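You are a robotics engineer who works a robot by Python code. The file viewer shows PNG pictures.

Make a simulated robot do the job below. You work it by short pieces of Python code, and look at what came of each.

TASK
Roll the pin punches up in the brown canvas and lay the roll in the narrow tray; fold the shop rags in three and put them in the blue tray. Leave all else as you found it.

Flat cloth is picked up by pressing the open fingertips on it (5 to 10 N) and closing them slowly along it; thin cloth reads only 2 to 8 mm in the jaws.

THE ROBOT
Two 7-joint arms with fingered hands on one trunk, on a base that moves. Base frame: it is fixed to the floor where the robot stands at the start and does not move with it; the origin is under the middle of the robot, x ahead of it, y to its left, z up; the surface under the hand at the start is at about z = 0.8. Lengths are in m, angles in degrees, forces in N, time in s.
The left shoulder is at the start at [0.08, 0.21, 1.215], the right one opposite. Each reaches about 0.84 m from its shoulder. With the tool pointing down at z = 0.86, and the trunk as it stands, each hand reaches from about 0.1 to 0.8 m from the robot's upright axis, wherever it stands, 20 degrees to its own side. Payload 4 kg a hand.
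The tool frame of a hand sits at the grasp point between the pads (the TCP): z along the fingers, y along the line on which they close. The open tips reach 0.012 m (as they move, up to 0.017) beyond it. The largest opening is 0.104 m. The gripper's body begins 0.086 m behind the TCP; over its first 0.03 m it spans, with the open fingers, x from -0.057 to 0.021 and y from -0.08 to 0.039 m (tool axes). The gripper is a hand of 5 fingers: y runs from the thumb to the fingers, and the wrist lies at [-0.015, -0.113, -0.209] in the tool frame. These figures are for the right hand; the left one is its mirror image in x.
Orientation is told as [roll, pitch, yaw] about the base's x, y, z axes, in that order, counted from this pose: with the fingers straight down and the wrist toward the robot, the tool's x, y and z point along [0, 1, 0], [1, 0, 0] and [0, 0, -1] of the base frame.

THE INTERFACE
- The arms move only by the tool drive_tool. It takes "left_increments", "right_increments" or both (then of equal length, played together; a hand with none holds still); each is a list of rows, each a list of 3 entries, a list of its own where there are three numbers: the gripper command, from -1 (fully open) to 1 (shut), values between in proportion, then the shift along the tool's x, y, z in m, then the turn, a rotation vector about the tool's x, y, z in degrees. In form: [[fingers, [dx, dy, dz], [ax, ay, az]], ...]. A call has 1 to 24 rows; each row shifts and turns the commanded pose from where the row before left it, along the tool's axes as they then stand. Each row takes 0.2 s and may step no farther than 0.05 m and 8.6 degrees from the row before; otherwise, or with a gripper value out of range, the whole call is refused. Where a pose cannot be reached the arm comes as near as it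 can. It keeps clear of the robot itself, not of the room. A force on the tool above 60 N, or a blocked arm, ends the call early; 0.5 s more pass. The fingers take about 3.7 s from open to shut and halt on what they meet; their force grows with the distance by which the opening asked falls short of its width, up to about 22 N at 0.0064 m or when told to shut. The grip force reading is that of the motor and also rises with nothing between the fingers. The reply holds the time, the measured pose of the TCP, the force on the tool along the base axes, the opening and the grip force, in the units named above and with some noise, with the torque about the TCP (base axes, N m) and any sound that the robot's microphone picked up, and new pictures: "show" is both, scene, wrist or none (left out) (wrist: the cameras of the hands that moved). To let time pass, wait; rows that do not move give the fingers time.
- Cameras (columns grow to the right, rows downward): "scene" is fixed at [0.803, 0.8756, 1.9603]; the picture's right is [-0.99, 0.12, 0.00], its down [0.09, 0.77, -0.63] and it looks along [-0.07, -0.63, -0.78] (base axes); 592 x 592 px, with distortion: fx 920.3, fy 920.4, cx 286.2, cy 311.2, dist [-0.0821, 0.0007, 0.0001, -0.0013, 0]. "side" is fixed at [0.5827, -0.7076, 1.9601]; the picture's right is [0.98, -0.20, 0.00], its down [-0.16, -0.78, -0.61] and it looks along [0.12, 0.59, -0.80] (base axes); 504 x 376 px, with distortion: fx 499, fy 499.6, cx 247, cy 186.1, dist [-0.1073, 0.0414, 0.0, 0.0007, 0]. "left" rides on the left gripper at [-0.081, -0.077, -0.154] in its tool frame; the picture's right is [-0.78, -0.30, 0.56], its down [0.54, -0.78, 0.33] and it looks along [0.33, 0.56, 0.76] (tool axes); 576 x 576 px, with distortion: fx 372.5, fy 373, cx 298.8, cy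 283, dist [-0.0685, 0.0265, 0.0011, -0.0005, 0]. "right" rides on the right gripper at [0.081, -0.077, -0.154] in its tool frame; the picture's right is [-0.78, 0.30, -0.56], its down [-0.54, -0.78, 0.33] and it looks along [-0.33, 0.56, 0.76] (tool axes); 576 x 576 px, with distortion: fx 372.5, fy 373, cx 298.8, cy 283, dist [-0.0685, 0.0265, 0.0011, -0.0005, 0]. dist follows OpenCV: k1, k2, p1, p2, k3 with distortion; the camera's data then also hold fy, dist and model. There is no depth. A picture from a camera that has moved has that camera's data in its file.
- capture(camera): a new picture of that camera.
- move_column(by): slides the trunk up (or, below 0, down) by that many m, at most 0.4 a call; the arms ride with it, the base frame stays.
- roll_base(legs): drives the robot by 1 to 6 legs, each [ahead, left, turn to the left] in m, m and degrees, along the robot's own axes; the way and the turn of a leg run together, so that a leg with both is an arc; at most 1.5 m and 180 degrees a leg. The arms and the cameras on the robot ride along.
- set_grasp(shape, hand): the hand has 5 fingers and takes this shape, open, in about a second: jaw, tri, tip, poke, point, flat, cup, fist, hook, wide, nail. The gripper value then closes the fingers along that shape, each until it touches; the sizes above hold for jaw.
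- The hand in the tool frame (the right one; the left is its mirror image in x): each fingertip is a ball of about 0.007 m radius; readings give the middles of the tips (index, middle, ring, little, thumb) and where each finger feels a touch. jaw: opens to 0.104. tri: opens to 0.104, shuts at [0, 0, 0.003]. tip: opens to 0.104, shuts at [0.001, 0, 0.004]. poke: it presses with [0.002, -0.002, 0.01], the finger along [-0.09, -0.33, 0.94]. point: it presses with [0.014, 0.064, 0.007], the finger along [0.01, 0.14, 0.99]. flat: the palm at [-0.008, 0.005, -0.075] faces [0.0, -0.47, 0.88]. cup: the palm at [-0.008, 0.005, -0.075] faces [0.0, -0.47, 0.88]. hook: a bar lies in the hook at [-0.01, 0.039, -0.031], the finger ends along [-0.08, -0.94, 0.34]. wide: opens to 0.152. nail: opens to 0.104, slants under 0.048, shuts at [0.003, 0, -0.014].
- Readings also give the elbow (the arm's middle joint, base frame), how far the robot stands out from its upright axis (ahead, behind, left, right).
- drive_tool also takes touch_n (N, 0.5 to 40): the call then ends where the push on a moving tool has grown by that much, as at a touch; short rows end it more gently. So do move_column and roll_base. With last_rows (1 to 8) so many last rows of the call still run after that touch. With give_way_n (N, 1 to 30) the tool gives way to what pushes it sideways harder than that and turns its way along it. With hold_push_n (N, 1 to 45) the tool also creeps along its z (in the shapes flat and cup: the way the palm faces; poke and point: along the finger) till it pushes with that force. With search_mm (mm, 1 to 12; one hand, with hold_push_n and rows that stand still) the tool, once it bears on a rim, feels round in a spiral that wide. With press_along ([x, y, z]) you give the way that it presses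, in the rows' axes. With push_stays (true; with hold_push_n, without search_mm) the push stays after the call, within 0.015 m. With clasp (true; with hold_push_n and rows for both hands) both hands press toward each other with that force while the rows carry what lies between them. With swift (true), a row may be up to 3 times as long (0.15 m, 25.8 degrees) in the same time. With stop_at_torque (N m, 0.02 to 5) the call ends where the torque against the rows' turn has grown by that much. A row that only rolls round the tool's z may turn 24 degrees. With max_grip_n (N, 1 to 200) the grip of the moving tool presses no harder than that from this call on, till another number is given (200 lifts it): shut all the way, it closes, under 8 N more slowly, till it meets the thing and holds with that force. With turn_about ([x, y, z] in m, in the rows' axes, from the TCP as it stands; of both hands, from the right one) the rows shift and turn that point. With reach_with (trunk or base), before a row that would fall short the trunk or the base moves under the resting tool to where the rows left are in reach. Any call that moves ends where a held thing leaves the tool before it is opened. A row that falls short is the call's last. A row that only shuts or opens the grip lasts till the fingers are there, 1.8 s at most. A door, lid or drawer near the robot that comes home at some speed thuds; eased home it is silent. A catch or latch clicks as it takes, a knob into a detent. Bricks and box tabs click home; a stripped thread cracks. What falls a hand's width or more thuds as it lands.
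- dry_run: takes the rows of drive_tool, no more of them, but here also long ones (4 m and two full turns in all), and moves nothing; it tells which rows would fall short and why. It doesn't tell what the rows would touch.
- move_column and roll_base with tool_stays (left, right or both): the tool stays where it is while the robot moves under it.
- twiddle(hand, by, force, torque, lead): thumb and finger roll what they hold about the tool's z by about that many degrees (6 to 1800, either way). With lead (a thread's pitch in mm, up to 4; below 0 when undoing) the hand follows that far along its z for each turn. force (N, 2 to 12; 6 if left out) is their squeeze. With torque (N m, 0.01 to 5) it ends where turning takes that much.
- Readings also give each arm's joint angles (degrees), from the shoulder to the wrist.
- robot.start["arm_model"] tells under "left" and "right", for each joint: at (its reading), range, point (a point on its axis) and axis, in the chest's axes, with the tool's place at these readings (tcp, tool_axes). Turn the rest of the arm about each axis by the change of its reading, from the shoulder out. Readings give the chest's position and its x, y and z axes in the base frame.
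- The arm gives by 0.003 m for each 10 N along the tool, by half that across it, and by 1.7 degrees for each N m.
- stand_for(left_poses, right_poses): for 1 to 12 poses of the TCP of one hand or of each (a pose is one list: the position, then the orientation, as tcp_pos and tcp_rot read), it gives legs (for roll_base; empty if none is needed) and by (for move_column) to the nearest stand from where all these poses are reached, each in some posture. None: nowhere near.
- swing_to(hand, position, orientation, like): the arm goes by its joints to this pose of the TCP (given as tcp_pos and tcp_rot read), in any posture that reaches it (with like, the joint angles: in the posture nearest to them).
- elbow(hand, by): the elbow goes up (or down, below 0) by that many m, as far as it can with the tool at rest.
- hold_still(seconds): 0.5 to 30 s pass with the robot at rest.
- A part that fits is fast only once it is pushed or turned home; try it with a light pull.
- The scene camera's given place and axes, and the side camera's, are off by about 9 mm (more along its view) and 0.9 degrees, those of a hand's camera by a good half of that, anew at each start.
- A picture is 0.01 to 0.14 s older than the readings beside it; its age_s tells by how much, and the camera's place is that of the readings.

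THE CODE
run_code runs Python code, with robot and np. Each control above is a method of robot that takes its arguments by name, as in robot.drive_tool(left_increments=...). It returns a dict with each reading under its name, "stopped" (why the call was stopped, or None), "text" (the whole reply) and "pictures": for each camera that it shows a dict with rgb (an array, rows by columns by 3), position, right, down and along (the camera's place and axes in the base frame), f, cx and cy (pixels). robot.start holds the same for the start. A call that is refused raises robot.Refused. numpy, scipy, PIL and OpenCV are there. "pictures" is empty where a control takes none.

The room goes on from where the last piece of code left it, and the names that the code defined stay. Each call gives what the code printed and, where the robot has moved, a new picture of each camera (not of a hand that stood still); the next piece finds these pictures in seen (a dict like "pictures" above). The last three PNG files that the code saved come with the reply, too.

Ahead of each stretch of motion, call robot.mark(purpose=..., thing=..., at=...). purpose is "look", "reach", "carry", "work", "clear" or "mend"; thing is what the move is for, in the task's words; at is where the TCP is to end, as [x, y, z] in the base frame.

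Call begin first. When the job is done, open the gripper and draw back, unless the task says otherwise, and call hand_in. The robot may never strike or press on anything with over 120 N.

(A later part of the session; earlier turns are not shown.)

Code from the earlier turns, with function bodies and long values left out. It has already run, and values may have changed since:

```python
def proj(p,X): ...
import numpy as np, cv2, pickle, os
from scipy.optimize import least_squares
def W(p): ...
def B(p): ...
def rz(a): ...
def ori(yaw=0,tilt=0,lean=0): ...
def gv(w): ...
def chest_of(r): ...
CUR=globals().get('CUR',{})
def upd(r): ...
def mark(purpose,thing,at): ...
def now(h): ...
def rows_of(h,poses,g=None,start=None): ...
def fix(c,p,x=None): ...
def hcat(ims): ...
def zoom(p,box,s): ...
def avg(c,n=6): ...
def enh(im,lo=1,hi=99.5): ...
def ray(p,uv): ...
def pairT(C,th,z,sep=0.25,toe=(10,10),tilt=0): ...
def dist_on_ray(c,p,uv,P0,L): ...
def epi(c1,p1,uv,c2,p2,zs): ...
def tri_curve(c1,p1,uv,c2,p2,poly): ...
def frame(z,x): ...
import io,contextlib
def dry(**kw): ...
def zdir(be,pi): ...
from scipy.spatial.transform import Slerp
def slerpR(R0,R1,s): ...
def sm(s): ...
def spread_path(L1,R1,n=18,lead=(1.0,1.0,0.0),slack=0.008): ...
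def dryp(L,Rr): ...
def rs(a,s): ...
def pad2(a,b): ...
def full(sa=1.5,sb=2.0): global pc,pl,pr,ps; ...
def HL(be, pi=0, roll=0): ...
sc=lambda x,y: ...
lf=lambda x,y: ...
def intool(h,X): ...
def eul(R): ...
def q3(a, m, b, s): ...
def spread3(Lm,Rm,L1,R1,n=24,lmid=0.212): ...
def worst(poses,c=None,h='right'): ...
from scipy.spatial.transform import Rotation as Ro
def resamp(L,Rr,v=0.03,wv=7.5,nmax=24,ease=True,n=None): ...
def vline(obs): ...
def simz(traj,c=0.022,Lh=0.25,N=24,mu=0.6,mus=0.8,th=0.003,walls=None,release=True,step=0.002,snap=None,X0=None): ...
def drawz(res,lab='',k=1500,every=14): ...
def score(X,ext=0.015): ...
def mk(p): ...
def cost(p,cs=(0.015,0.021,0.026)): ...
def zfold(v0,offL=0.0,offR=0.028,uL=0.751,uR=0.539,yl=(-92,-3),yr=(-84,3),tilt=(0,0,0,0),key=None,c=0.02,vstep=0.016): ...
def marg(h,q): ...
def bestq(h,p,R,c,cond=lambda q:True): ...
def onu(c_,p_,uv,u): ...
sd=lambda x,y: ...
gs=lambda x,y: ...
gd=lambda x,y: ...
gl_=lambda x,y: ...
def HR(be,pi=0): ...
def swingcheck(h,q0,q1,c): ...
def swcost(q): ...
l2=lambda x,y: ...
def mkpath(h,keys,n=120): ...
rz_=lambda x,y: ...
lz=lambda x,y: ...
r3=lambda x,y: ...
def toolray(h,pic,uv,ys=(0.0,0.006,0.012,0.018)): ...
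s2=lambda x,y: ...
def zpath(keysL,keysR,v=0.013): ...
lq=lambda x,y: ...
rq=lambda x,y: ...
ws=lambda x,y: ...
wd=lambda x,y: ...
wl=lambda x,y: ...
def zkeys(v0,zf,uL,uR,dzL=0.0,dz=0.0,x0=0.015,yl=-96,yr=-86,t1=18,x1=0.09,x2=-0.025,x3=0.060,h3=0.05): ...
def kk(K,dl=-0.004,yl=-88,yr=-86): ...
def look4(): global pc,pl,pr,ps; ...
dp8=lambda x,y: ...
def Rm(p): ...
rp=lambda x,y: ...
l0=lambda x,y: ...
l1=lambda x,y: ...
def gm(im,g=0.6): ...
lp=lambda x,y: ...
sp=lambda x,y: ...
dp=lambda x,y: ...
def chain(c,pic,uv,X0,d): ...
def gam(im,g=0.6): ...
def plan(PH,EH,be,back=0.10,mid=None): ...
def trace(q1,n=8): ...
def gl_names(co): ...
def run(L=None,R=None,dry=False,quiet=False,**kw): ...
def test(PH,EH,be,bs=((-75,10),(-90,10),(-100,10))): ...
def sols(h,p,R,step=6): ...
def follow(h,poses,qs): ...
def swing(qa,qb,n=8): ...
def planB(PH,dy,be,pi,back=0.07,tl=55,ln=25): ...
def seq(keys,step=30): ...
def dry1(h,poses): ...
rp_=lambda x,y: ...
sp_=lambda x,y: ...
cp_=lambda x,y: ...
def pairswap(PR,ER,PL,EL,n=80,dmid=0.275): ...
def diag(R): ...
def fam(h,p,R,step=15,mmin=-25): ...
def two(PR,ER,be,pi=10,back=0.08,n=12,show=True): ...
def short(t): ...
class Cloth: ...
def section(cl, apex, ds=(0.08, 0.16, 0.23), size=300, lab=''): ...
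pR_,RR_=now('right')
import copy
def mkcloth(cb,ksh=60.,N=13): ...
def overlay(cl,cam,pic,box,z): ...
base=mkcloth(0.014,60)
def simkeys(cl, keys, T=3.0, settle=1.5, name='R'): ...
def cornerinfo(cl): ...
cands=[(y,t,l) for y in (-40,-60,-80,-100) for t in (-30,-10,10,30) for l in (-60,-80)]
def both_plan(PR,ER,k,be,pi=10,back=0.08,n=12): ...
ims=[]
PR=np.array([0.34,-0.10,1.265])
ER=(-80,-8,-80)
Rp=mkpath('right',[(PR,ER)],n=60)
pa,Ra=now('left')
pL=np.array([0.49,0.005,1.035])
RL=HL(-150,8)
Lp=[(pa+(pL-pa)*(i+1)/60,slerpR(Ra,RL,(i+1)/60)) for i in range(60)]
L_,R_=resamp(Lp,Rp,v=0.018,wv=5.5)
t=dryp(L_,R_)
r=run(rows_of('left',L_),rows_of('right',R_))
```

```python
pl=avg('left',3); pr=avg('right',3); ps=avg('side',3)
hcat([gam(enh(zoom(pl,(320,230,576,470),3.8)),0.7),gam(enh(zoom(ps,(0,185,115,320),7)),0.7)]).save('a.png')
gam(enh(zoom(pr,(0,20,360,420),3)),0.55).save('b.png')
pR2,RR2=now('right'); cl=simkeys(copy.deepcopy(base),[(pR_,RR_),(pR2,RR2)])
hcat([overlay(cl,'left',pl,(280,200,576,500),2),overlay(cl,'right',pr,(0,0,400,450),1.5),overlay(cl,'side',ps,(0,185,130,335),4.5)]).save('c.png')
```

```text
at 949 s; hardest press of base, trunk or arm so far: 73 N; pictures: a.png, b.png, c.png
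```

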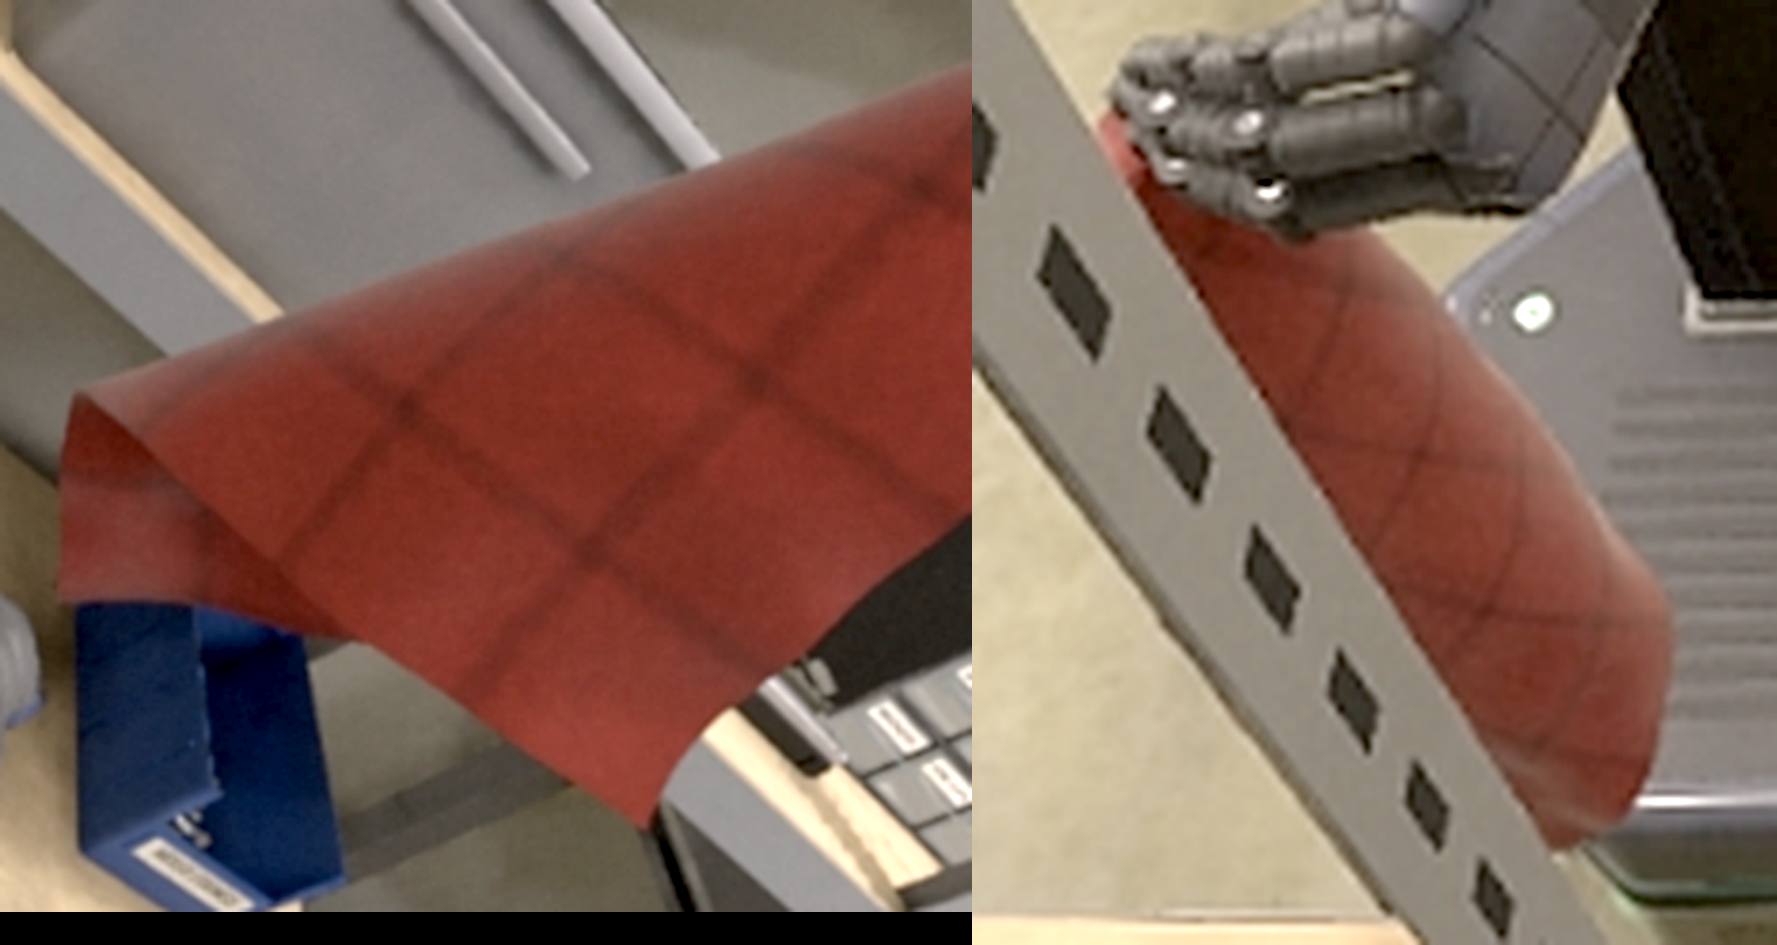

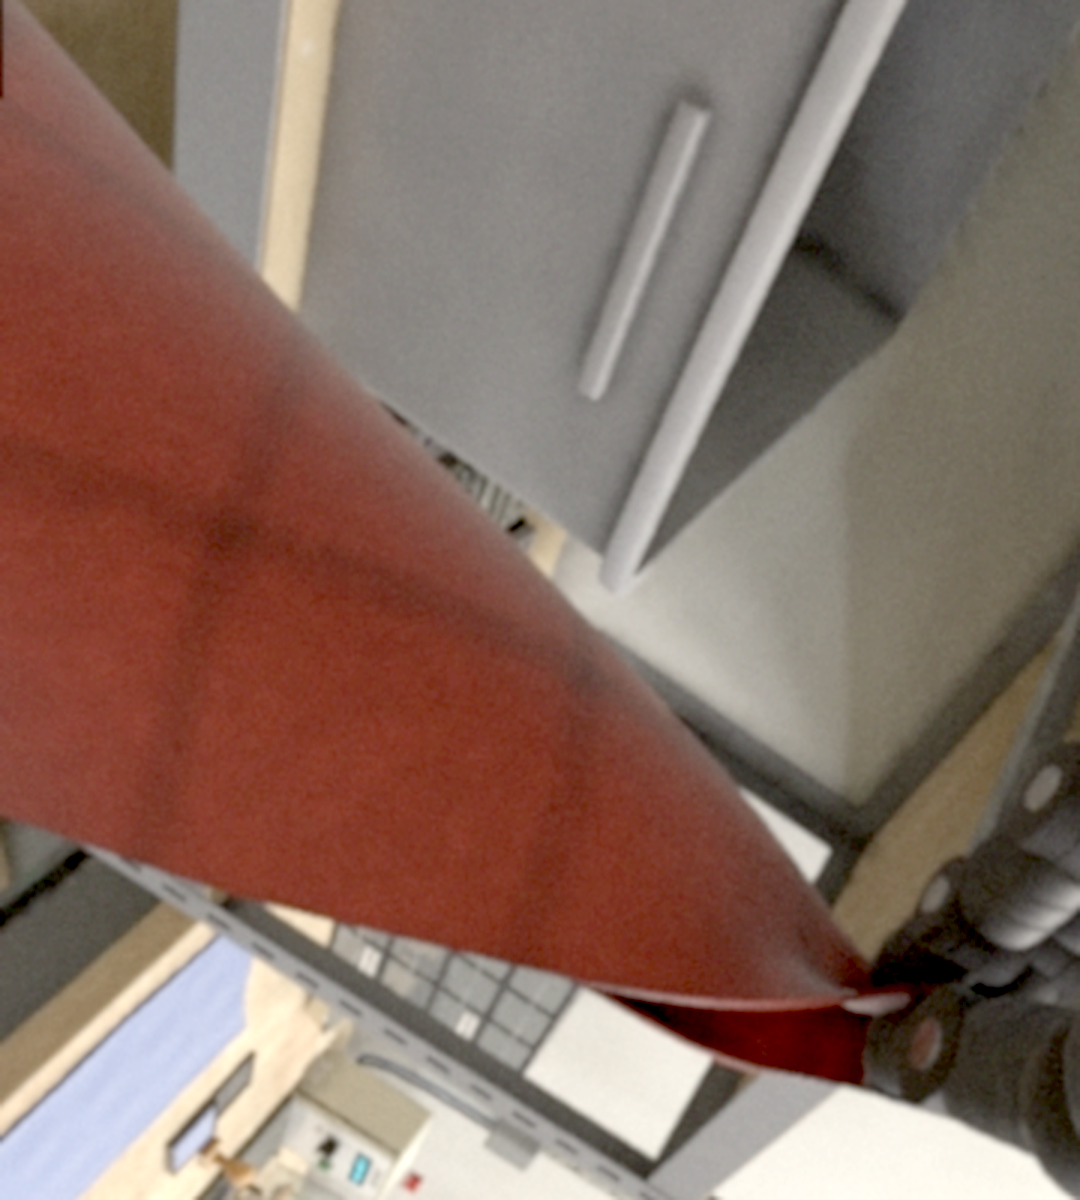

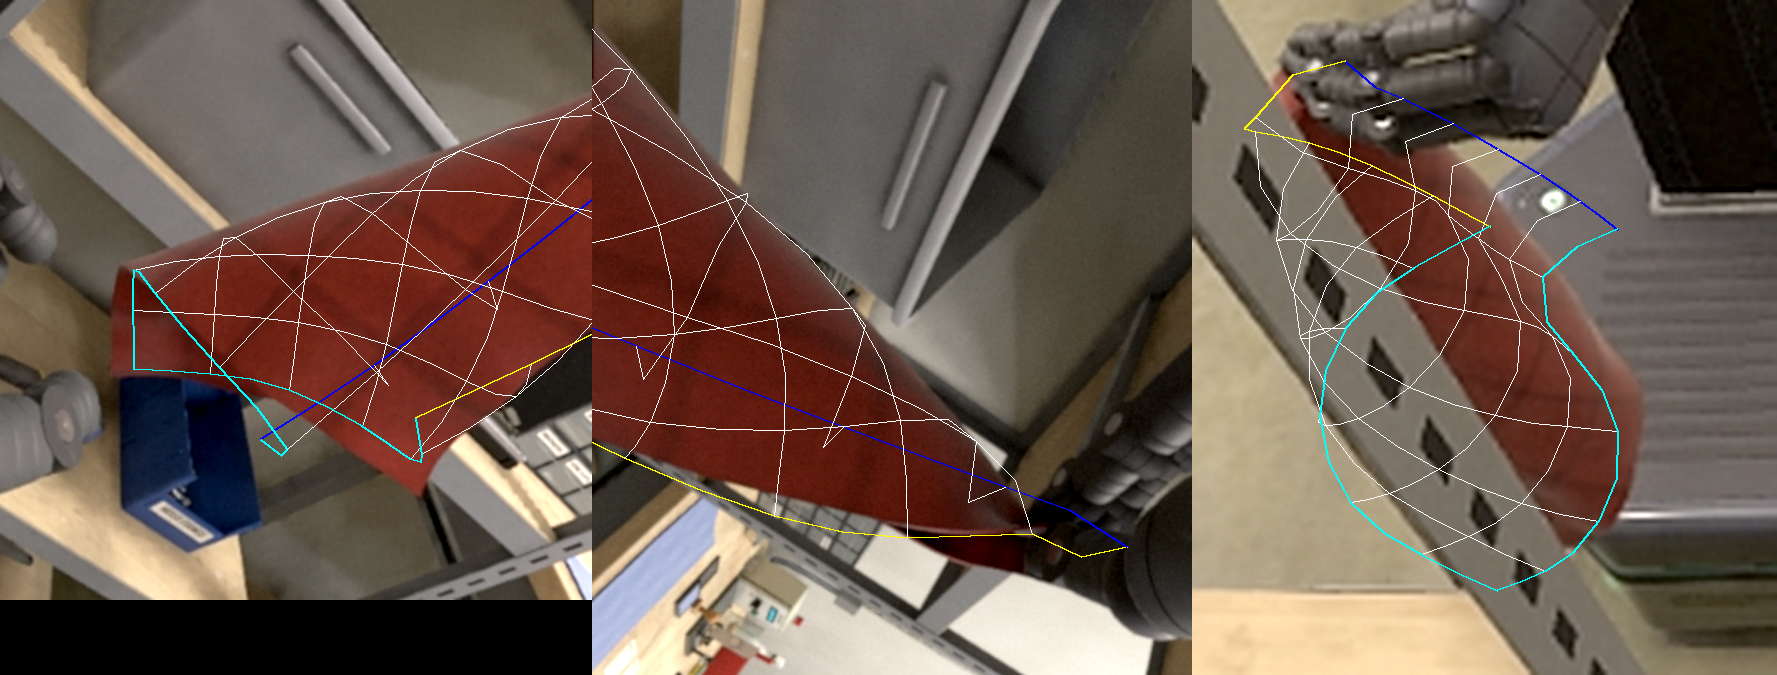

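```python
def gridfit(cam,pic,pts,conv,cell=0.0445,apex=None,d0=0.3,w_apex=0.3):
    keys=list(pts); o=np.array(B(fix(cam,pic)['position'])); Ds=[]
    for k_ in keys:
        oo,dd=ray(fix(cam,pic),conv(*pts[k_])); dd=np.array(B(oo+dd))-np.array(B(oo)); Ds.append(dd/np.linalg.norm(dd))
    Ds=np.array(Ds); prs=[(a,b,np.linalg.norm(np.array(keys[a])-keys[b])*cell) for a in range(len(keys)) for b in range(a) if np.linalg.norm(np.array(keys[a])-keys[b])<1.5]
    def res(t):
        X=o+Ds*t[:,None]; r_=[np.linalg.norm(X[a]-X[b])-l*0.99 for a,b,l in prs]
        if apex is not None: r_+=[w_apex*(np.linalg.norm(X[i]-apex)-(np.linalg.norm(np.array(keys[i])*cell-0.017)*0.985)) for i in range(len(keys))]
        return r_
    out=[]; rng=np.random.default_rng(0)
    for tr in range(30):
        s=least_squares(res,d0+rng.normal(0,0.03,len(keys))); out.append((s.cost,s.x))
    out.sort(key=lambda x:x[0]); return [(c_,dict(zip(keys,(o+Ds*t[:,None])))) for c_,t in out]
pts={(6,0):(650,828),(6,1):(465,700),(6,2):(275,565),(6,3):(135,440),(5,0):(755,680),(4,0):(945,525),(5,1):(588,553),(5,2):(408,410),(4,1):(757,382),(4,2):(565,262),(3,1):(925,190),(5,3):(300,330)}
sol=gridfit('left',pl,pts,lambda x,y:(320+x/3.8,230+y/3.8),apex=pR2)
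last=-1
for c_,X in sol[:12]:
    if abs(c_-last)>1e-8:
        d=X[(6,0)]-X[(6,1)]; d2=X[(6,1)]-X[(6,2)]; print(round(c_*1e6,1),X[(6,0)].round(3),X[(5,0)].round(3),X[(6,1)].round(3),X[(6,2)].round(3),X[(6,3)].round(3),'h',np.degrees(np.arctan2(d[1],d[0])).round(),np.degrees(np.arctan2(d2[1],d2[0])).round())
    last=c_
```

```text
96.2 [ 0.291 -0.039  1.045] [ 0.307 -0.048  1.08 ] [ 0.33  -0.055  1.031] [ 0.372 -0.073  1.016] [ 0.394 -0.106  0.999] h 157.0 157.0
100.3 [ 0.288 -0.04   1.044] [ 0.306 -0.049  1.08 ] [ 0.327 -0.058  1.029] [ 0.368 -0.078  1.014] [ 0.412 -0.083  1.012] h 156.0 154.0
at 949 s; hardest press of base, trunk or arm so far: 73 N; pictures: none, as the robot has not moved
```

```python
K1r=np.array([0.29,-0.04,1.045])-pR2
for P_ in ([0.34,-0.10,1.265],[0.28,-0.10,1.265],[0.30,-0.14,1.30],[0.34,-0.06,1.30]):
    ok=[]
    for y in (-80,-95,-110,-125):
        for t,l in ((-8,-80),(10,-95),(10,-115),(30,-100),(30,-120)):
            if dry1('right',mkpath('right',[(P_,(y,t,l))],n=6))=='OK': ok.append((y,t,l))
    print(P_,ok)
for k in ([0.29,-0.04,1.045],[0.33,-0.04,1.045],[0.33,-0.10,1.07],[0.26,-0.08,1.05]):
    for be,pi in ((-110,10),(-95,10),(-80,10),(-65,10),(-80,30),(-65,30)):
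        Rg=HL(be,pi); pg=np.array(k)-Rg@np.array([0.019,0.004,-0.013]); pa,Ra=now('left')
        S=seq([(pa,Ra),(pg+[0.02,0.07,0],slerpR(Ra,Rg,0.7)),(pg+[-0.04,0.03,0],Rg),(pg,Rg)],step=10)
        print(k,be,pi,round(bestq('left',pg,Rg,chest_of(CUR))[0]),short(dry1('left',S)))
```

```text
[0.34, -0.1, 1.265] [(-80, -8, -80), (-80, 10, -95), (-95, -8, -80)]
[0.28, -0.1, 1.265] [(-80, 10, -95), (-80, 10, -115), (-80, 30, -100), (-95, -8, -80), (-95, 10, -95)]
[0.3, -0.14, 1.3] [(-80, 10, -95), (-80, 10, -115), (-80, 30, -100)]
[0.34, -0.06, 1.3] [(-80, 10, -95), (-80, 10, -115), (-80, 30, -100)]
[0.29, -0.04, 1.045] -110 10 53 l row 4: the arm would meet the robot's body; short by 0.037 m and 6.0 d
[0.29, -0.04, 1.045] -95 10 45 l row 4: the arm would meet the robot's body; short by 0.02 m and 4.0 de
[0.29, -0.04, 1.045] -80 10 27 l row 5: the arm would meet the robot's body; short by 0.032 m and 9.0 d
[0.29, -0.04, 1.045] -65 10 27 l row 5: the arm would meet the robot's body; short by 0.011 m and 4.0 d
[0.29, -0.04, 1.045] -80 30 24 l row 5: the arm would meet the robot's body; short by 0.019 m and 5.0 d
[0.29, -0.04, 1.045] -65 30 26 l row 5: the arm would meet the robot's body; short by 0.006 m and 2.0 d
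[0.33, -0.04, 1.045] -110 10 54 l row 5: the arm would meet the robot's body; short by 0.03 m and 5.0 de
[0.33, -0.04, 1.045] -95 10 48 l row 5: the arm would meet the robot's body; short by 0.036 m and 8.0 d
[0.33, -0.04, 1.045] -80 10 32 l row 5: the arm would meet the robot's body; short by 0.012 m and 4.0 d
[0.33, -0.04, 1.045] -65 10 23 l row 6: the arm would meet the robot's body; short by 0.02 m and 8.0 de
[0.33, -0.04, 1.045] -80 30 27 l row 5: the arm would meet the robot's body; short by 0.004 m and 1.0 d
[0.33, -0.04, 1.045] -65 30 24 l row 6: the arm would meet the robot's body; short by 0.015 m and 6.0 d
[0.33, -0.1, 1.07] -110 10 56 l row 5: the arm would meet the other arm; short by 0.024 m and 4.0 degr
[0.33, -0.1, 1.07] -95 10 43 l row 6: the arm would meet the other arm; short by 0.012 m and 3.0 degr
[0.33, -0.1, 1.07] -80 10 34 l row 5: the arm would meet the other arm; short by 0.022 m and 7.0 degr
[0.33, -0.1, 1.07] -65 10 33 l row 5: the arm would meet the other arm; short by 0.018 m and 7.0 degr
[0.33, -0.1, 1.07] -80 30 34 OK
[0.33, -0.1, 1.07] -65 30 34 OK
[0.26, -0.08, 1.05] -110 10 45 OK
[0.26, -0.08, 1.05] -95 10 36 l row 4: the arm would meet the robot's body; short by 0.011 m and 2.0 d
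[0.26, -0.08, 1.05] -80 10 27 l row 5: the arm would meet the robot's body; short by 0.023 m and 5.0 d
[0.26, -0.08, 1.05] -65 10 25 l row 6: joint 2, 5 at its end (1 is at the shoulder); short by 0.012 m 
[0.26, -0.08, 1.05] -80 30 28 OK
[0.26, -0.08, 1.05] -65 30 34 l row 6: the arm would meet the robot's body; short by 0.032 m and 9.0 d
at 949 s; hardest press of base, trunk or arm so far: 73 N; pictures: scene, side
```

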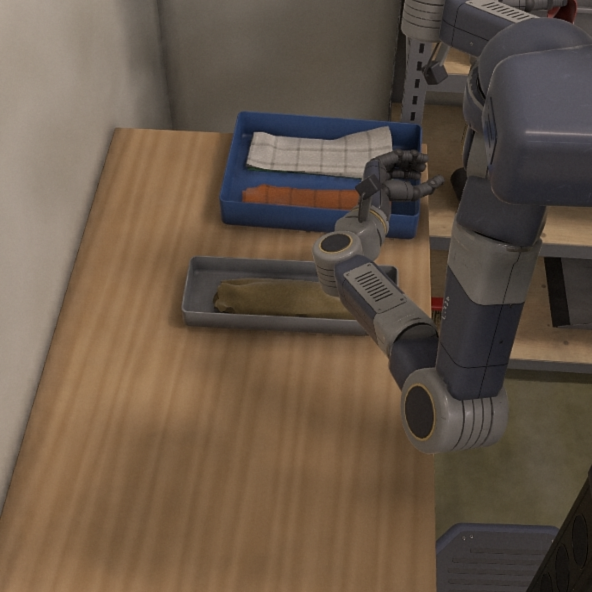

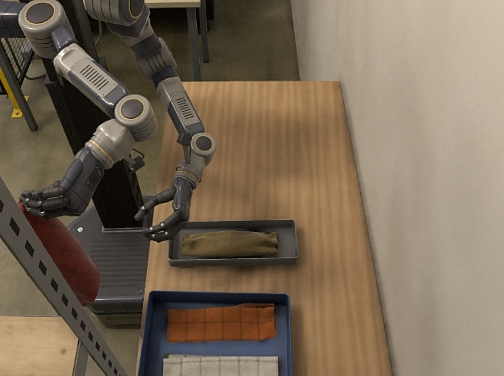

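```python
def plan2(PR,ER,be,pi,via,back=0.075,n=40,appr=None):
    PR=np.array(PR); k=PR+rz(ER[0]+80)@K1r; Rg=HL(be,pi); pg=k-Rg@np.array([0.019,0.0,-0.013]); a=zdir(appr if appr is not None else be+15,pi); pL=pg-a*back
    Rp=mkpath('right',[(PR,ER)],n=n); pa,Ra=now('left')
    Lp=[(q3(pa,np.array(via),pL,(i+1)/n),slerpR(Ra,Rg,(i+1)/n)) for i in range(n)]
    with contextlib.redirect_stdout(io.StringIO()): L_,R_=resamp(Lp,Rp,v=0.025,wv=6.5)
    return L_,R_,pg,Rg,k
for PR,ER in (([0.32,-0.11,1.265],(-95,-8,-80)),([0.30,-0.125,1.265],(-95,-8,-80)),([0.28,-0.14,1.265],(-93,-5,-80))):
    for be,pi in ((-70,25),(-60,30)):
        for via in ([0.37,0.04,1.07],[0.37,0.01,1.09]):
            L_,R_,pg,Rg,k=plan2(PR,ER,be,pi,via)
            print(PR,be,pi,via,len(L_),k.round(2),short(dryp(L_+[(pg,Rg)],R_+[R_[-1]])))
L_,R_,pg,Rg,k=plan2([0.30,-0.125,1.265],(-95,-8,-80),-65,25,[0.37,0.04,1.07]); print(L_[-1][0]); fam('left',*L_[-1],mmin=8)
```

```text
[0.32, -0.11, 1.265] -70 25 [0.37, 0.04, 1.07] 14 [ 0.29 -0.04  1.04] l row 7: the arm would meet the robot's body; short by 0.016 m and 5.0 d | r row 11: joint 4, 7 at its end (1 is at the shoulder); short by 0.004 m
[0.32, -0.11, 1.265] -70 25 [0.37, 0.01, 1.09] 14 [ 0.29 -0.04  1.04] l row 7: the arm would meet the robot's body; short by 0.014 m and 5.0 d | r row 11: joint 4, 7 at its end (1 is at the shoulder); short by 0.004 m
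[0.32, -0.11, 1.265] -60 30 [0.37, 0.04, 1.07] 16 [ 0.29 -0.04  1.04] l row 7: the arm would meet the robot's body; short by 0.008 m and 3.0 d | r row 12: joint 4, 7 at its end (1 is at the shoulder); short by 0.003 m
[0.32, -0.11, 1.265] -60 30 [0.37, 0.01, 1.09] 16 [ 0.29 -0.04  1.04] r row 12: joint 4, 7 at its end (1 is at the shoulder); short by 0.003 m
[0.3, -0.125, 1.265] -70 25 [0.37, 0.04, 1.07] 14 [ 0.27 -0.05  1.04] l row 7: the arm would meet the robot's body; short by 0.017 m and 5.0 d | r row 11: joint 4, 7 at its end (1 is at the shoulder); short by 0.004 m
[0.3, -0.125, 1.265] -70 25 [0.37, 0.01, 1.09] 14 [ 0.27 -0.05  1.04] l row 7: the arm would meet the robot's body; short by 0.015 m and 5.0 d | r row 11: joint 4, 7 at its end (1 is at the shoulder); short by 0.004 m
[0.3, -0.125, 1.265] -60 30 [0.37, 0.04, 1.07] 16 [ 0.27 -0.05  1.04] l row 7: the arm would meet the robot's body; short by 0.009 m and 3.0 d | r row 13: joint 4, 7 at its end (1 is at the shoulder); short by 0.004 m
[0.3, -0.125, 1.265] -60 30 [0.37, 0.01, 1.09] 16 [ 0.27 -0.05  1.04] l row 12: the arm would meet the robot's body; short by 0.009 m and 3.0  | r row 13: joint 4, 7 at its end (1 is at the shoulder); short by 0.004 m
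[0.28, -0.14, 1.265] -70 25 [0.37, 0.04, 1.07] 15 [ 0.24 -0.07  1.04] l row 7: the arm would meet the robot's body; short by 0.017 m and 5.0 d
[0.28, -0.14, 1.265] -70 25 [0.37, 0.01, 1.09] 14 [ 0.24 -0.07  1.04] l row 7: the arm would meet the robot's body; short by 0.021 m and 6.0 d
[0.28, -0.14, 1.265] -60 30 [0.37, 0.04, 1.07] 16 [ 0.24 -0.07  1.04] l row 7: the arm would meet the robot's body; short by 0.013 m and 4.0 d
[0.28, -0.14, 1.265] -60 30 [0.37, 0.01, 1.09] 16 [ 0.24 -0.07  1.04] l row 11: the arm would meet the robot's body; short by 0.009 m and 3.0 
[ 0.2315 -0.019   1.0879]
   21 [-85.  79. 126.  54.   6.  83.  20.] [0.15 0.33 1.34]
   18 [-89.  73. 114.  54.  20.  84.  13.] [0.16 0.35 1.31]
   16 [-91.  66. 101.  54.  34.  87.   7.] [0.17 0.36 1.27]
   16 [-91.  59.  88.  54.  47.  92.   2.] [0.19 0.36 1.24]
   17 [-90.  53.  74.  54.  61.  97.  -2.] [0.21 0.36 1.2 ]
   12 [-87.  47.  58.  54.  73. 103.  -5.] [0.24 0.34 1.18]
at 949 s; hardest press of base, trunk or arm so far: 73 N; pictures: scene, side
```

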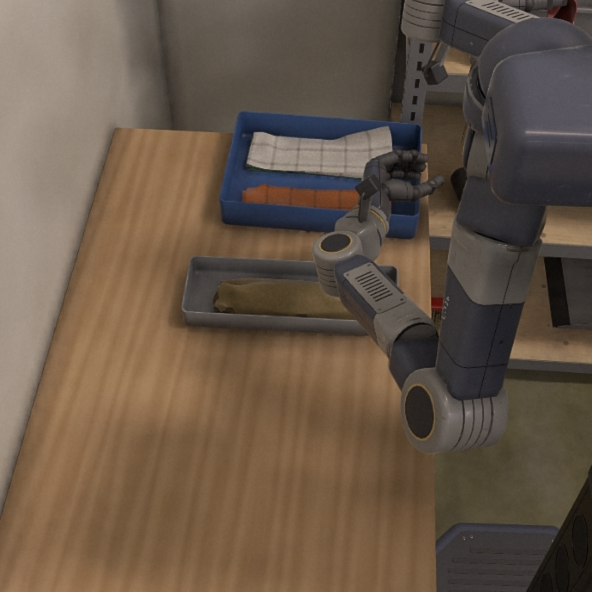

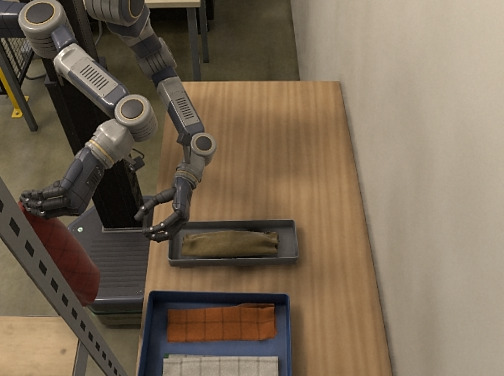

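```python
def uncross(pl0,Rl0,pr0,Rr0,n=60,Lend=([0.66,-0.04,1.17],(-90,0,-5)),Rend=([0.44,-0.04,1.17],(-86,0,5))):
    from scipy.interpolate import PchipInterpolator as PI
    eL=eul(Rl0); eR=eul(Rr0)
    YL=np.array([np.r_[pl0,eL],np.r_[pl0*[1,1,1]+[0.13,-0.02,0.02],eL[0]-50,0,eL[2]],np.r_[0.57,-0.06,1.10,-70,0,-50],np.r_[Lend[0],Lend[1]]])
    YR=np.array([np.r_[pr0,eR],np.r_[0.35,-0.10,1.27,-80,10,-50],np.r_[0.41,-0.07,1.235,-80,12,-20],np.r_[Rend[0],Rend[1]]])
    t=[0,0.36,0.68,1]; fL=PI(t,YL); fR=PI(t,YR); S=np.linspace(0,1,n+1)[1:]
    return [(fL(s)[:3],ori(*fL(s)[3:])) for s in S],[(fR(s)[:3],ori(*fR(s)[3:])) for s in S]
print(eul(HL(-62,30)))
for z in (1.265,1.30):
  for PR,ER in (([0.32,-0.11,z],(-90,-8,-80)),([0.34,-0.10,z],(-86,-8,-80))):
    for be,pi in ((-72,30),(-62,30),(-65,38)):
        via=[0.37,0.01,z-0.175]
        L_,R_,pg,Rg,k=plan2(PR,ER,be,pi,via)
        t1=short(dryp(L_+[(pg,Rg)],R_+[R_[-1]]))
        Lu,Ru=uncross(pg,Rg,np.array(PR),ori(*ER),n=7)
        print(PR,ER[0],be,pi,len(L_),t1, '||', short(dryp(L_+[(pg,Rg)]+Lu,R_+[R_[-1]]+Ru)) if t1=='OK' and len(L_)<=16 else '')
```

```text
[ 28.   0. -60.]
[0.32, -0.11, 1.265] -90 -72 30 14 OK || l row 19: joint 2, 5 at its end (1 is at the shoulder); short by 0.026 m
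[0.32, -0.11, 1.265] -90 -62 30 15 OK || l row 23: the arm would meet the robot's body; short by 0.029 m and 15.0
[0.32, -0.11, 1.265] -90 -65 38 15 OK || l row 20: joint 5 at its end (1 is at the shoulder); short by 0.072 m an
[0.34, -0.1, 1.265] -86 -72 30 14 OK || l row 19: joint 2, 5 at its end (1 is at the shoulder); short by 0.023 m
[0.34, -0.1, 1.265] -86 -62 30 15 OK || l row 19: joint 5 at its end (1 is at the shoulder); short by 0.007 m an | r row 20: the arm would meet the other arm; short by 0.031 m and 11.0 de
[0.34, -0.1, 1.265] -86 -65 38 15 OK || l row 20: joint 2, 5 at its end (1 is at the shoulder); short by 0.044 m
[0.32, -0.11, 1.3] -90 -72 30 14 OK || l row 22: the arm would meet the robot's body; short by 0.032 m and 15.0
[0.32, -0.11, 1.3] -90 -62 30 15 OK || l row 20: joint 2, 5 at its end (1 is at the shoulder); short by 0.032 m
[0.32, -0.11, 1.3] -90 -65 38 15 OK || l row 19: joint 5 at its end (1 is at the shoulder); short by 0.008 m an
[0.34, -0.1, 1.3] -86 -72 30 14 OK || l row 19: joint 2, 5 at its end (1 is at the shoulder); short by 0.039 m | r row 16: the arm would meet the robot's body; short by 0.006 m and 8.0 
[0.34, -0.1, 1.3] -86 -62 30 15 OK || l row 20: joint 2, 5 at its end (1 is at the shoulder); short by 0.029 m | r row 17: the arm would meet the robot's body; short by 0.006 m and 8.0 
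[0.34, -0.1, 1.3] -86 -65 38 15 OK || l row 19: joint 5 at its end (1 is at the shoulder); short by 0.01 m and | r row 17: the arm would meet the robot's body; short by 0.006 m and 8.0
at 949 s; hardest press of base, trunk or arm so far: 73 N; pictures: scene, side
```

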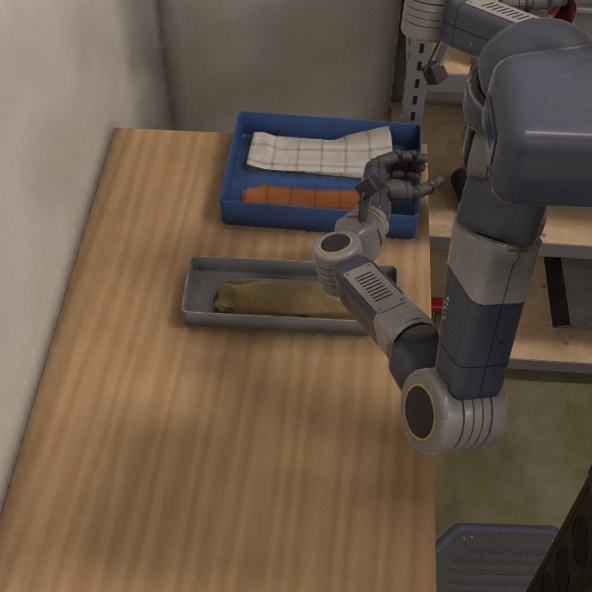

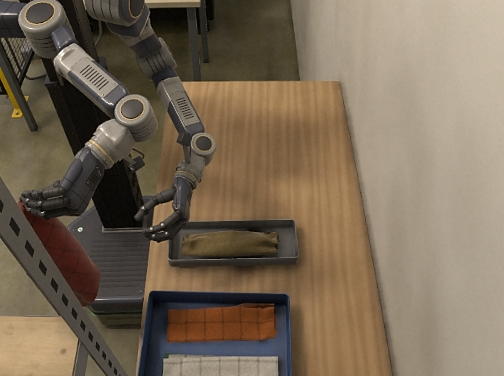

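```python
from scipy.interpolate import PchipInterpolator as PI
def kpath(start,keys,t,n):
    # keys: (pos,R); slerp between, pchip positions
    K=[start]+list(keys); fP=PI(t,np.array([k[0] for k in K],float)); fR=Slerp(t,Ro.from_matrix([k[1] for k in K])); S=np.linspace(0,1,n+1)[1:]
    return [(fP(s),fR(s).as_matrix()) for s in S]
def back(pl0,Rl0,pr0,Rr0,var,n=60):
    KL=[([0.38,0.0,1.07],HL(-105,22)),(var[0],var[1]),([0.58,-0.03,1.11],ori(-80,5,-45)),([0.66,-0.04,1.17],ori(-90,0,-5))]
    KR=[([0.33,-0.09,1.265],ori(-85,0,-65)),([0.36,-0.07,1.245],ori(-78,15,-40)),([0.41,-0.05,1.22],ori(-80,12,-12)),([0.44,-0.04,1.17],ori(-86,0,5))]
    t=[0,0.25,0.5,0.75,1]; return kpath((pl0,Rl0),KL,t,n),kpath((pr0,Rr0),KR,t,n)
for PR,ER,be,pi in (([0.32,-0.11,1.265],(-90,-8,-80),-62,30),([0.32,-0.11,1.265],(-90,-8,-80),-72,30)):
    L_,R_,pg,Rg,k=plan2(PR,ER,be,pi,[0.37,0.01,1.09])
    for var in (([0.48,0.0,1.06],HL(-150,10)),([0.48,-0.02,1.07],HL(-150,30)),([0.48,0.0,1.06],HL(-160,-5)),([0.47,-0.03,1.07],ori(-70,25,-65)),([0.47,-0.03,1.07],ori(-60,-20,-65))):
        Lu,Ru=back(pg,Rg,np.array(PR),ori(*ER),var,n=8)
        print(be,var[0],eul(var[1]).round(),len(L_),short(dryp(L_+[(pg,Rg)]+Lu,R_+[R_[-1]]+Ru)))
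```

```text
-62 [0.48, 0.0, 1.06] [-60.  -0. -80.] 15 OK
-62 [0.48, -0.02, 1.07] [-60.  -0. -60.] 15 OK
-62 [0.48, 0.0, 1.06] [-70.  -0. -95.] 15 l row 19: the arm would meet the other arm; short by 0.008 m and 5.0 deg | r row 19: the arm would meet the other arm; short by 0.004 m and 3.0 deg
-62 [0.47, -0.03, 1.07] [-70.  25. -65.] 15 l row 20: the arm would meet the other arm; short by 0.043 m and 26.0 de | r row 19: the arm would meet the other arm; short by 0.004 m and 3.0 deg
-62 [0.47, -0.03, 1.07] [-60. -20. -65.] 15 l row 19: the arm would meet the other arm; short by 0.005 m and 3.0 deg | r row 19: the arm would meet the other arm; short by 0.003 m and 3.0 deg
-72 [0.48, 0.0, 1.06] [-60.  -0. -80.] 14 l row 22: joint 2, 7 at its end (1 is at the shoulder); short by 0.047 m | r row 17: the arm would meet the robot's body; short by 0.006 m and 4.0 
-72 [0.48, -0.02, 1.07] [-60.  -0. -60.] 14 r row 17: the arm would meet the robot's body; short by 0.006 m and 4.0 
-72 [0.48, 0.0, 1.06] [-70.  -0. -95.] 14 l row 19: the arm would meet the other arm; short by 0.012 m and 7.0 deg | r row 17: the arm would meet the robot's body; short by 0.006 m and 4.0 
-72 [0.47, -0.03, 1.07] [-70.  25. -65.] 14 l row 22: joint 2, 7 at its end (1 is at the shoulder); short by 0.047 m | r row 17: the arm would meet the robot's body; short by 0.006 m and 4.0 
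-72 [0.47, -0.03, 1.07] [-60. -20. -65.] 14 l row 19: joint 2, 5 at its end (1 is at the shoulder); short by 0.017 m | r row 17: the arm would meet the robot's body; short by 0.006 m and 4.0
at 949 s; hardest press of base, trunk or arm so far: 73 N; pictures: scene, side
```

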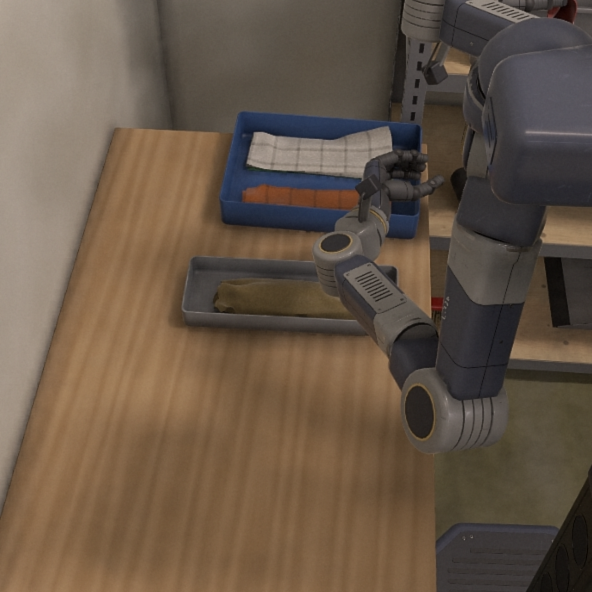

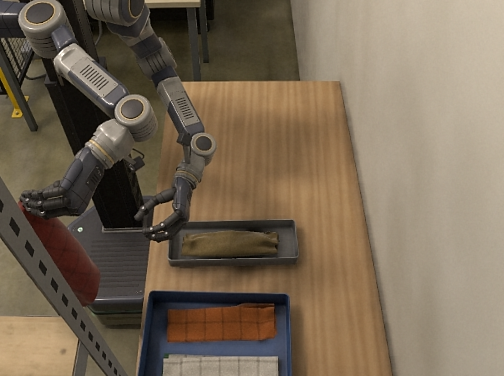

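```python
PR,ER=[0.32,-0.11,1.265],(-90,-8,-80)
L_,R_,pg,Rg,k=plan2(PR,ER,-62,30,[0.37,0.01,1.09]); t=dryp(L_,R_); print(t,k.round(3),L_[-1][0].round(3)); assert t=='OK'
mark('reach','red shop rag',pg)
r=run(rows_of('left',L_,gv(0.038)),rows_of('right',R_)); assert r['stopped'] is None
upd(robot.hold_still(seconds=0.6)); full()
```

```text
OK [ 0.281 -0.041  1.044] [ 0.246 -0.012  1.092]
t 954.3 stopped None
  left p [ 0.246  -0.0115  1.0917] lean,tilt,yaw [-60.   -0.1  28.1] F [1.9 1.8 0.4] w 0.0373 gf 0.0 q [  90.  -51. -110.   60.   68.  101.   -9.] el [0.22 0.36 1.2 ]
  right p [ 0.3175 -0.1092  1.2654] lean,tilt,yaw [-80.   -8.1 -89.8] F [0.9 0.8 2.8] w 0.0 gf 16.0 q [ -56.   85.  101.    2.    4.  107. -170.] el [0.29 0.19 1.37]
  > stops so far: 3
at 956 s; hardest press of base, trunk or arm so far: 73 N; pictures: scene, right, left, side, a.png, b.png
```

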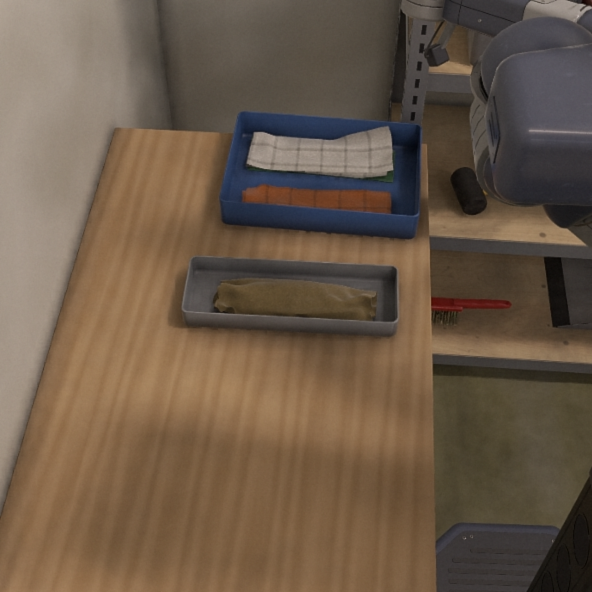

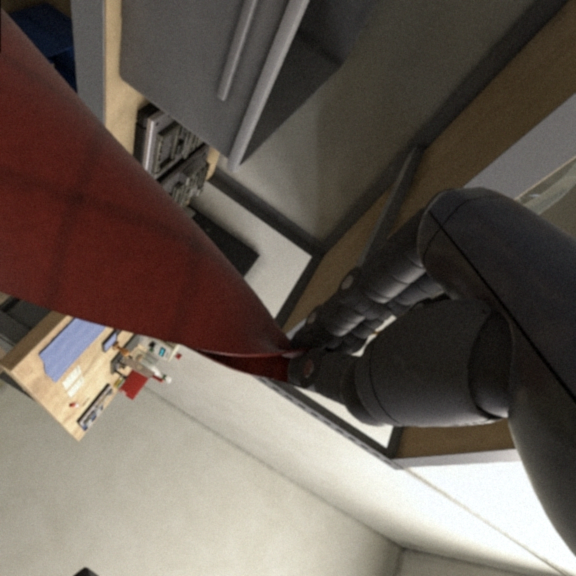

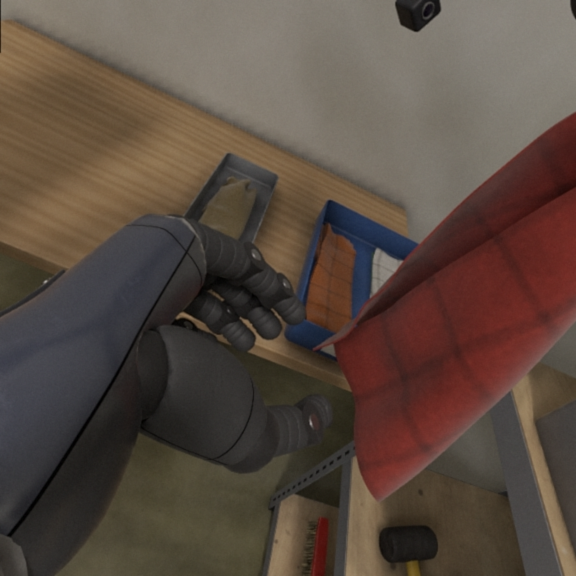

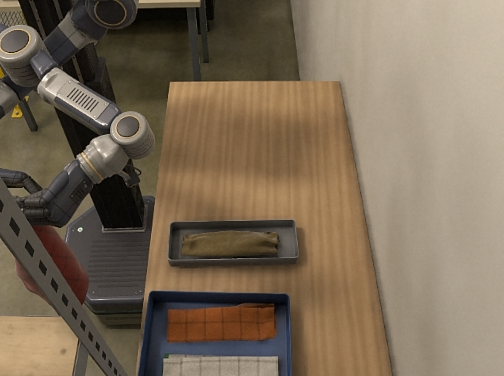

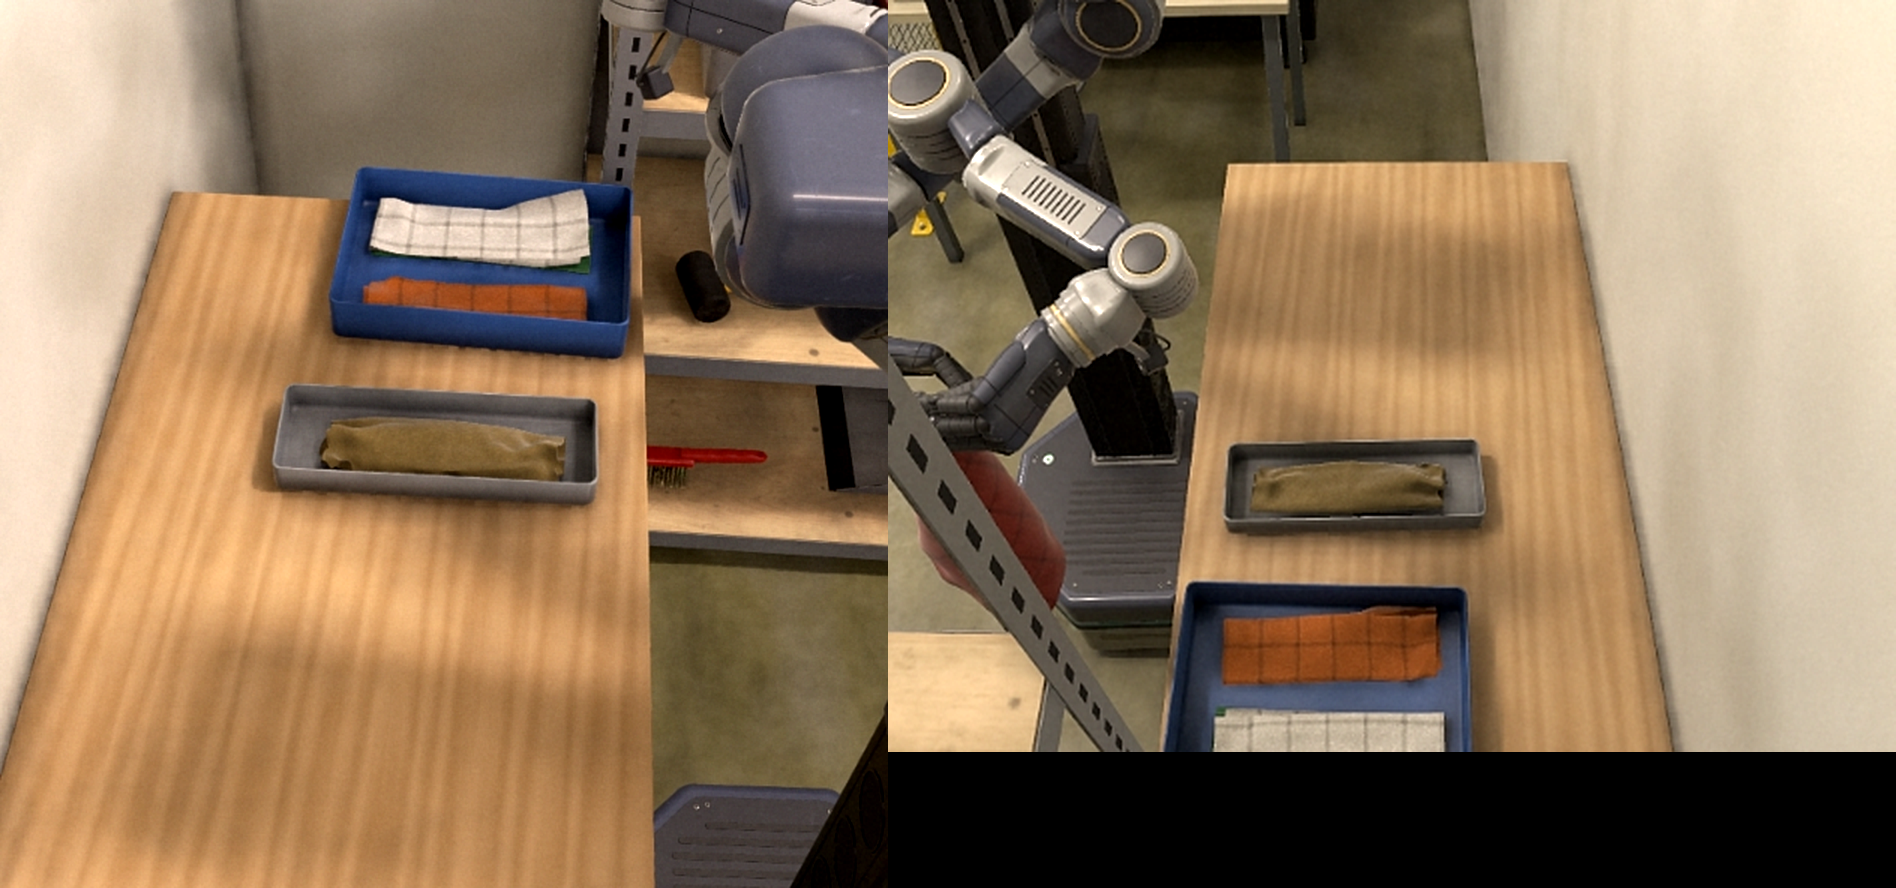

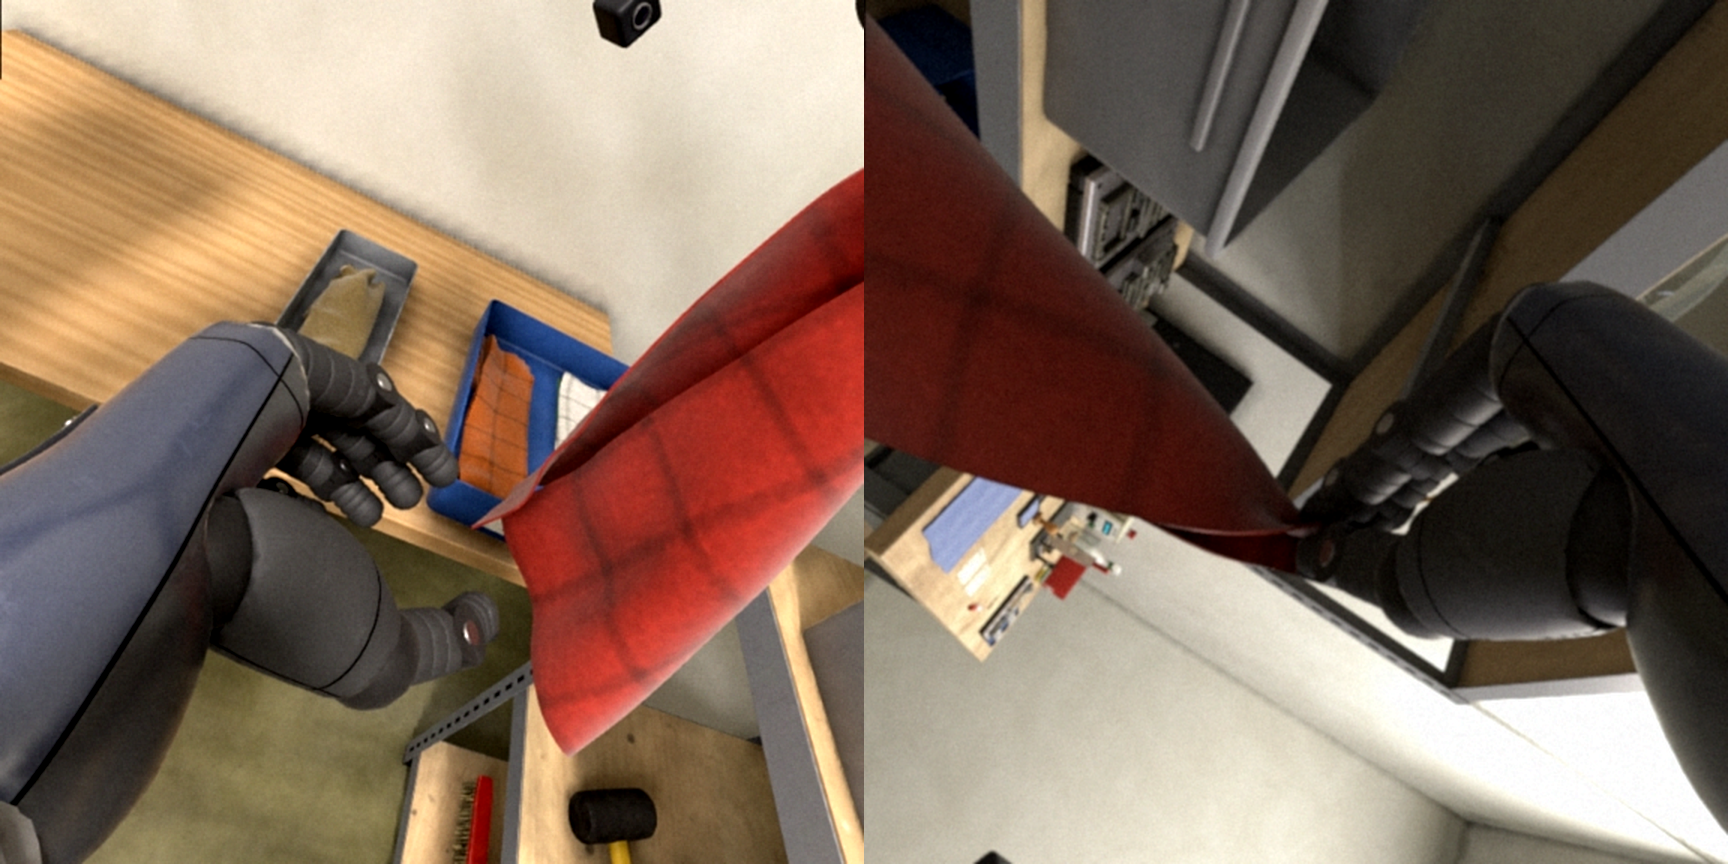

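```python
pl_old=pl_prev if 'pl_prev' in globals() else None
pl=avg('left',3); gam(enh(zoom(pl,(270,200,510,460),5)),0.7).save('a.png')
pR3,RR3=now('right'); k=pR3+rz(-10)@K1r; print(k.round(4),intool('left',k).round(4), proj(fix('left',pl),W(k)).round(1))
for nm in ((5,0),(4,0),(6,1),(5,1),(6,2)):
    x=pR3+rz(-10)@(sol[0][1][nm]-pR2); print(nm,x.round(3),intool('left',x).round(3),((proj(fix('left',pl),W(x))-[270,200])*5).round())
```

```text
[ 0.2784 -0.0402  1.045 ] [0.0201 0.0149 0.0587] [[317.3 369.4]]
(5, 0) [ 0.294 -0.051  1.08 ] [-0.019  0.024  0.056] [[447. 638.]]
(4, 0) [ 0.3   -0.059  1.125] [-0.063  0.025  0.042] [[710. 404.]]
(6, 1) [ 0.316 -0.062  1.031] [0.014 0.037 0.098] [[353. 734.]]
(5, 1) [ 0.331 -0.069  1.071] [-0.028  0.047  0.089] [[535. 524.]]
(6, 2) [ 0.354 -0.087  1.016] [0.006 0.06  0.139] [[454. 650.]]
at 956 s; hardest press of base, trunk or arm so far: 73 N; pictures: a.png
```

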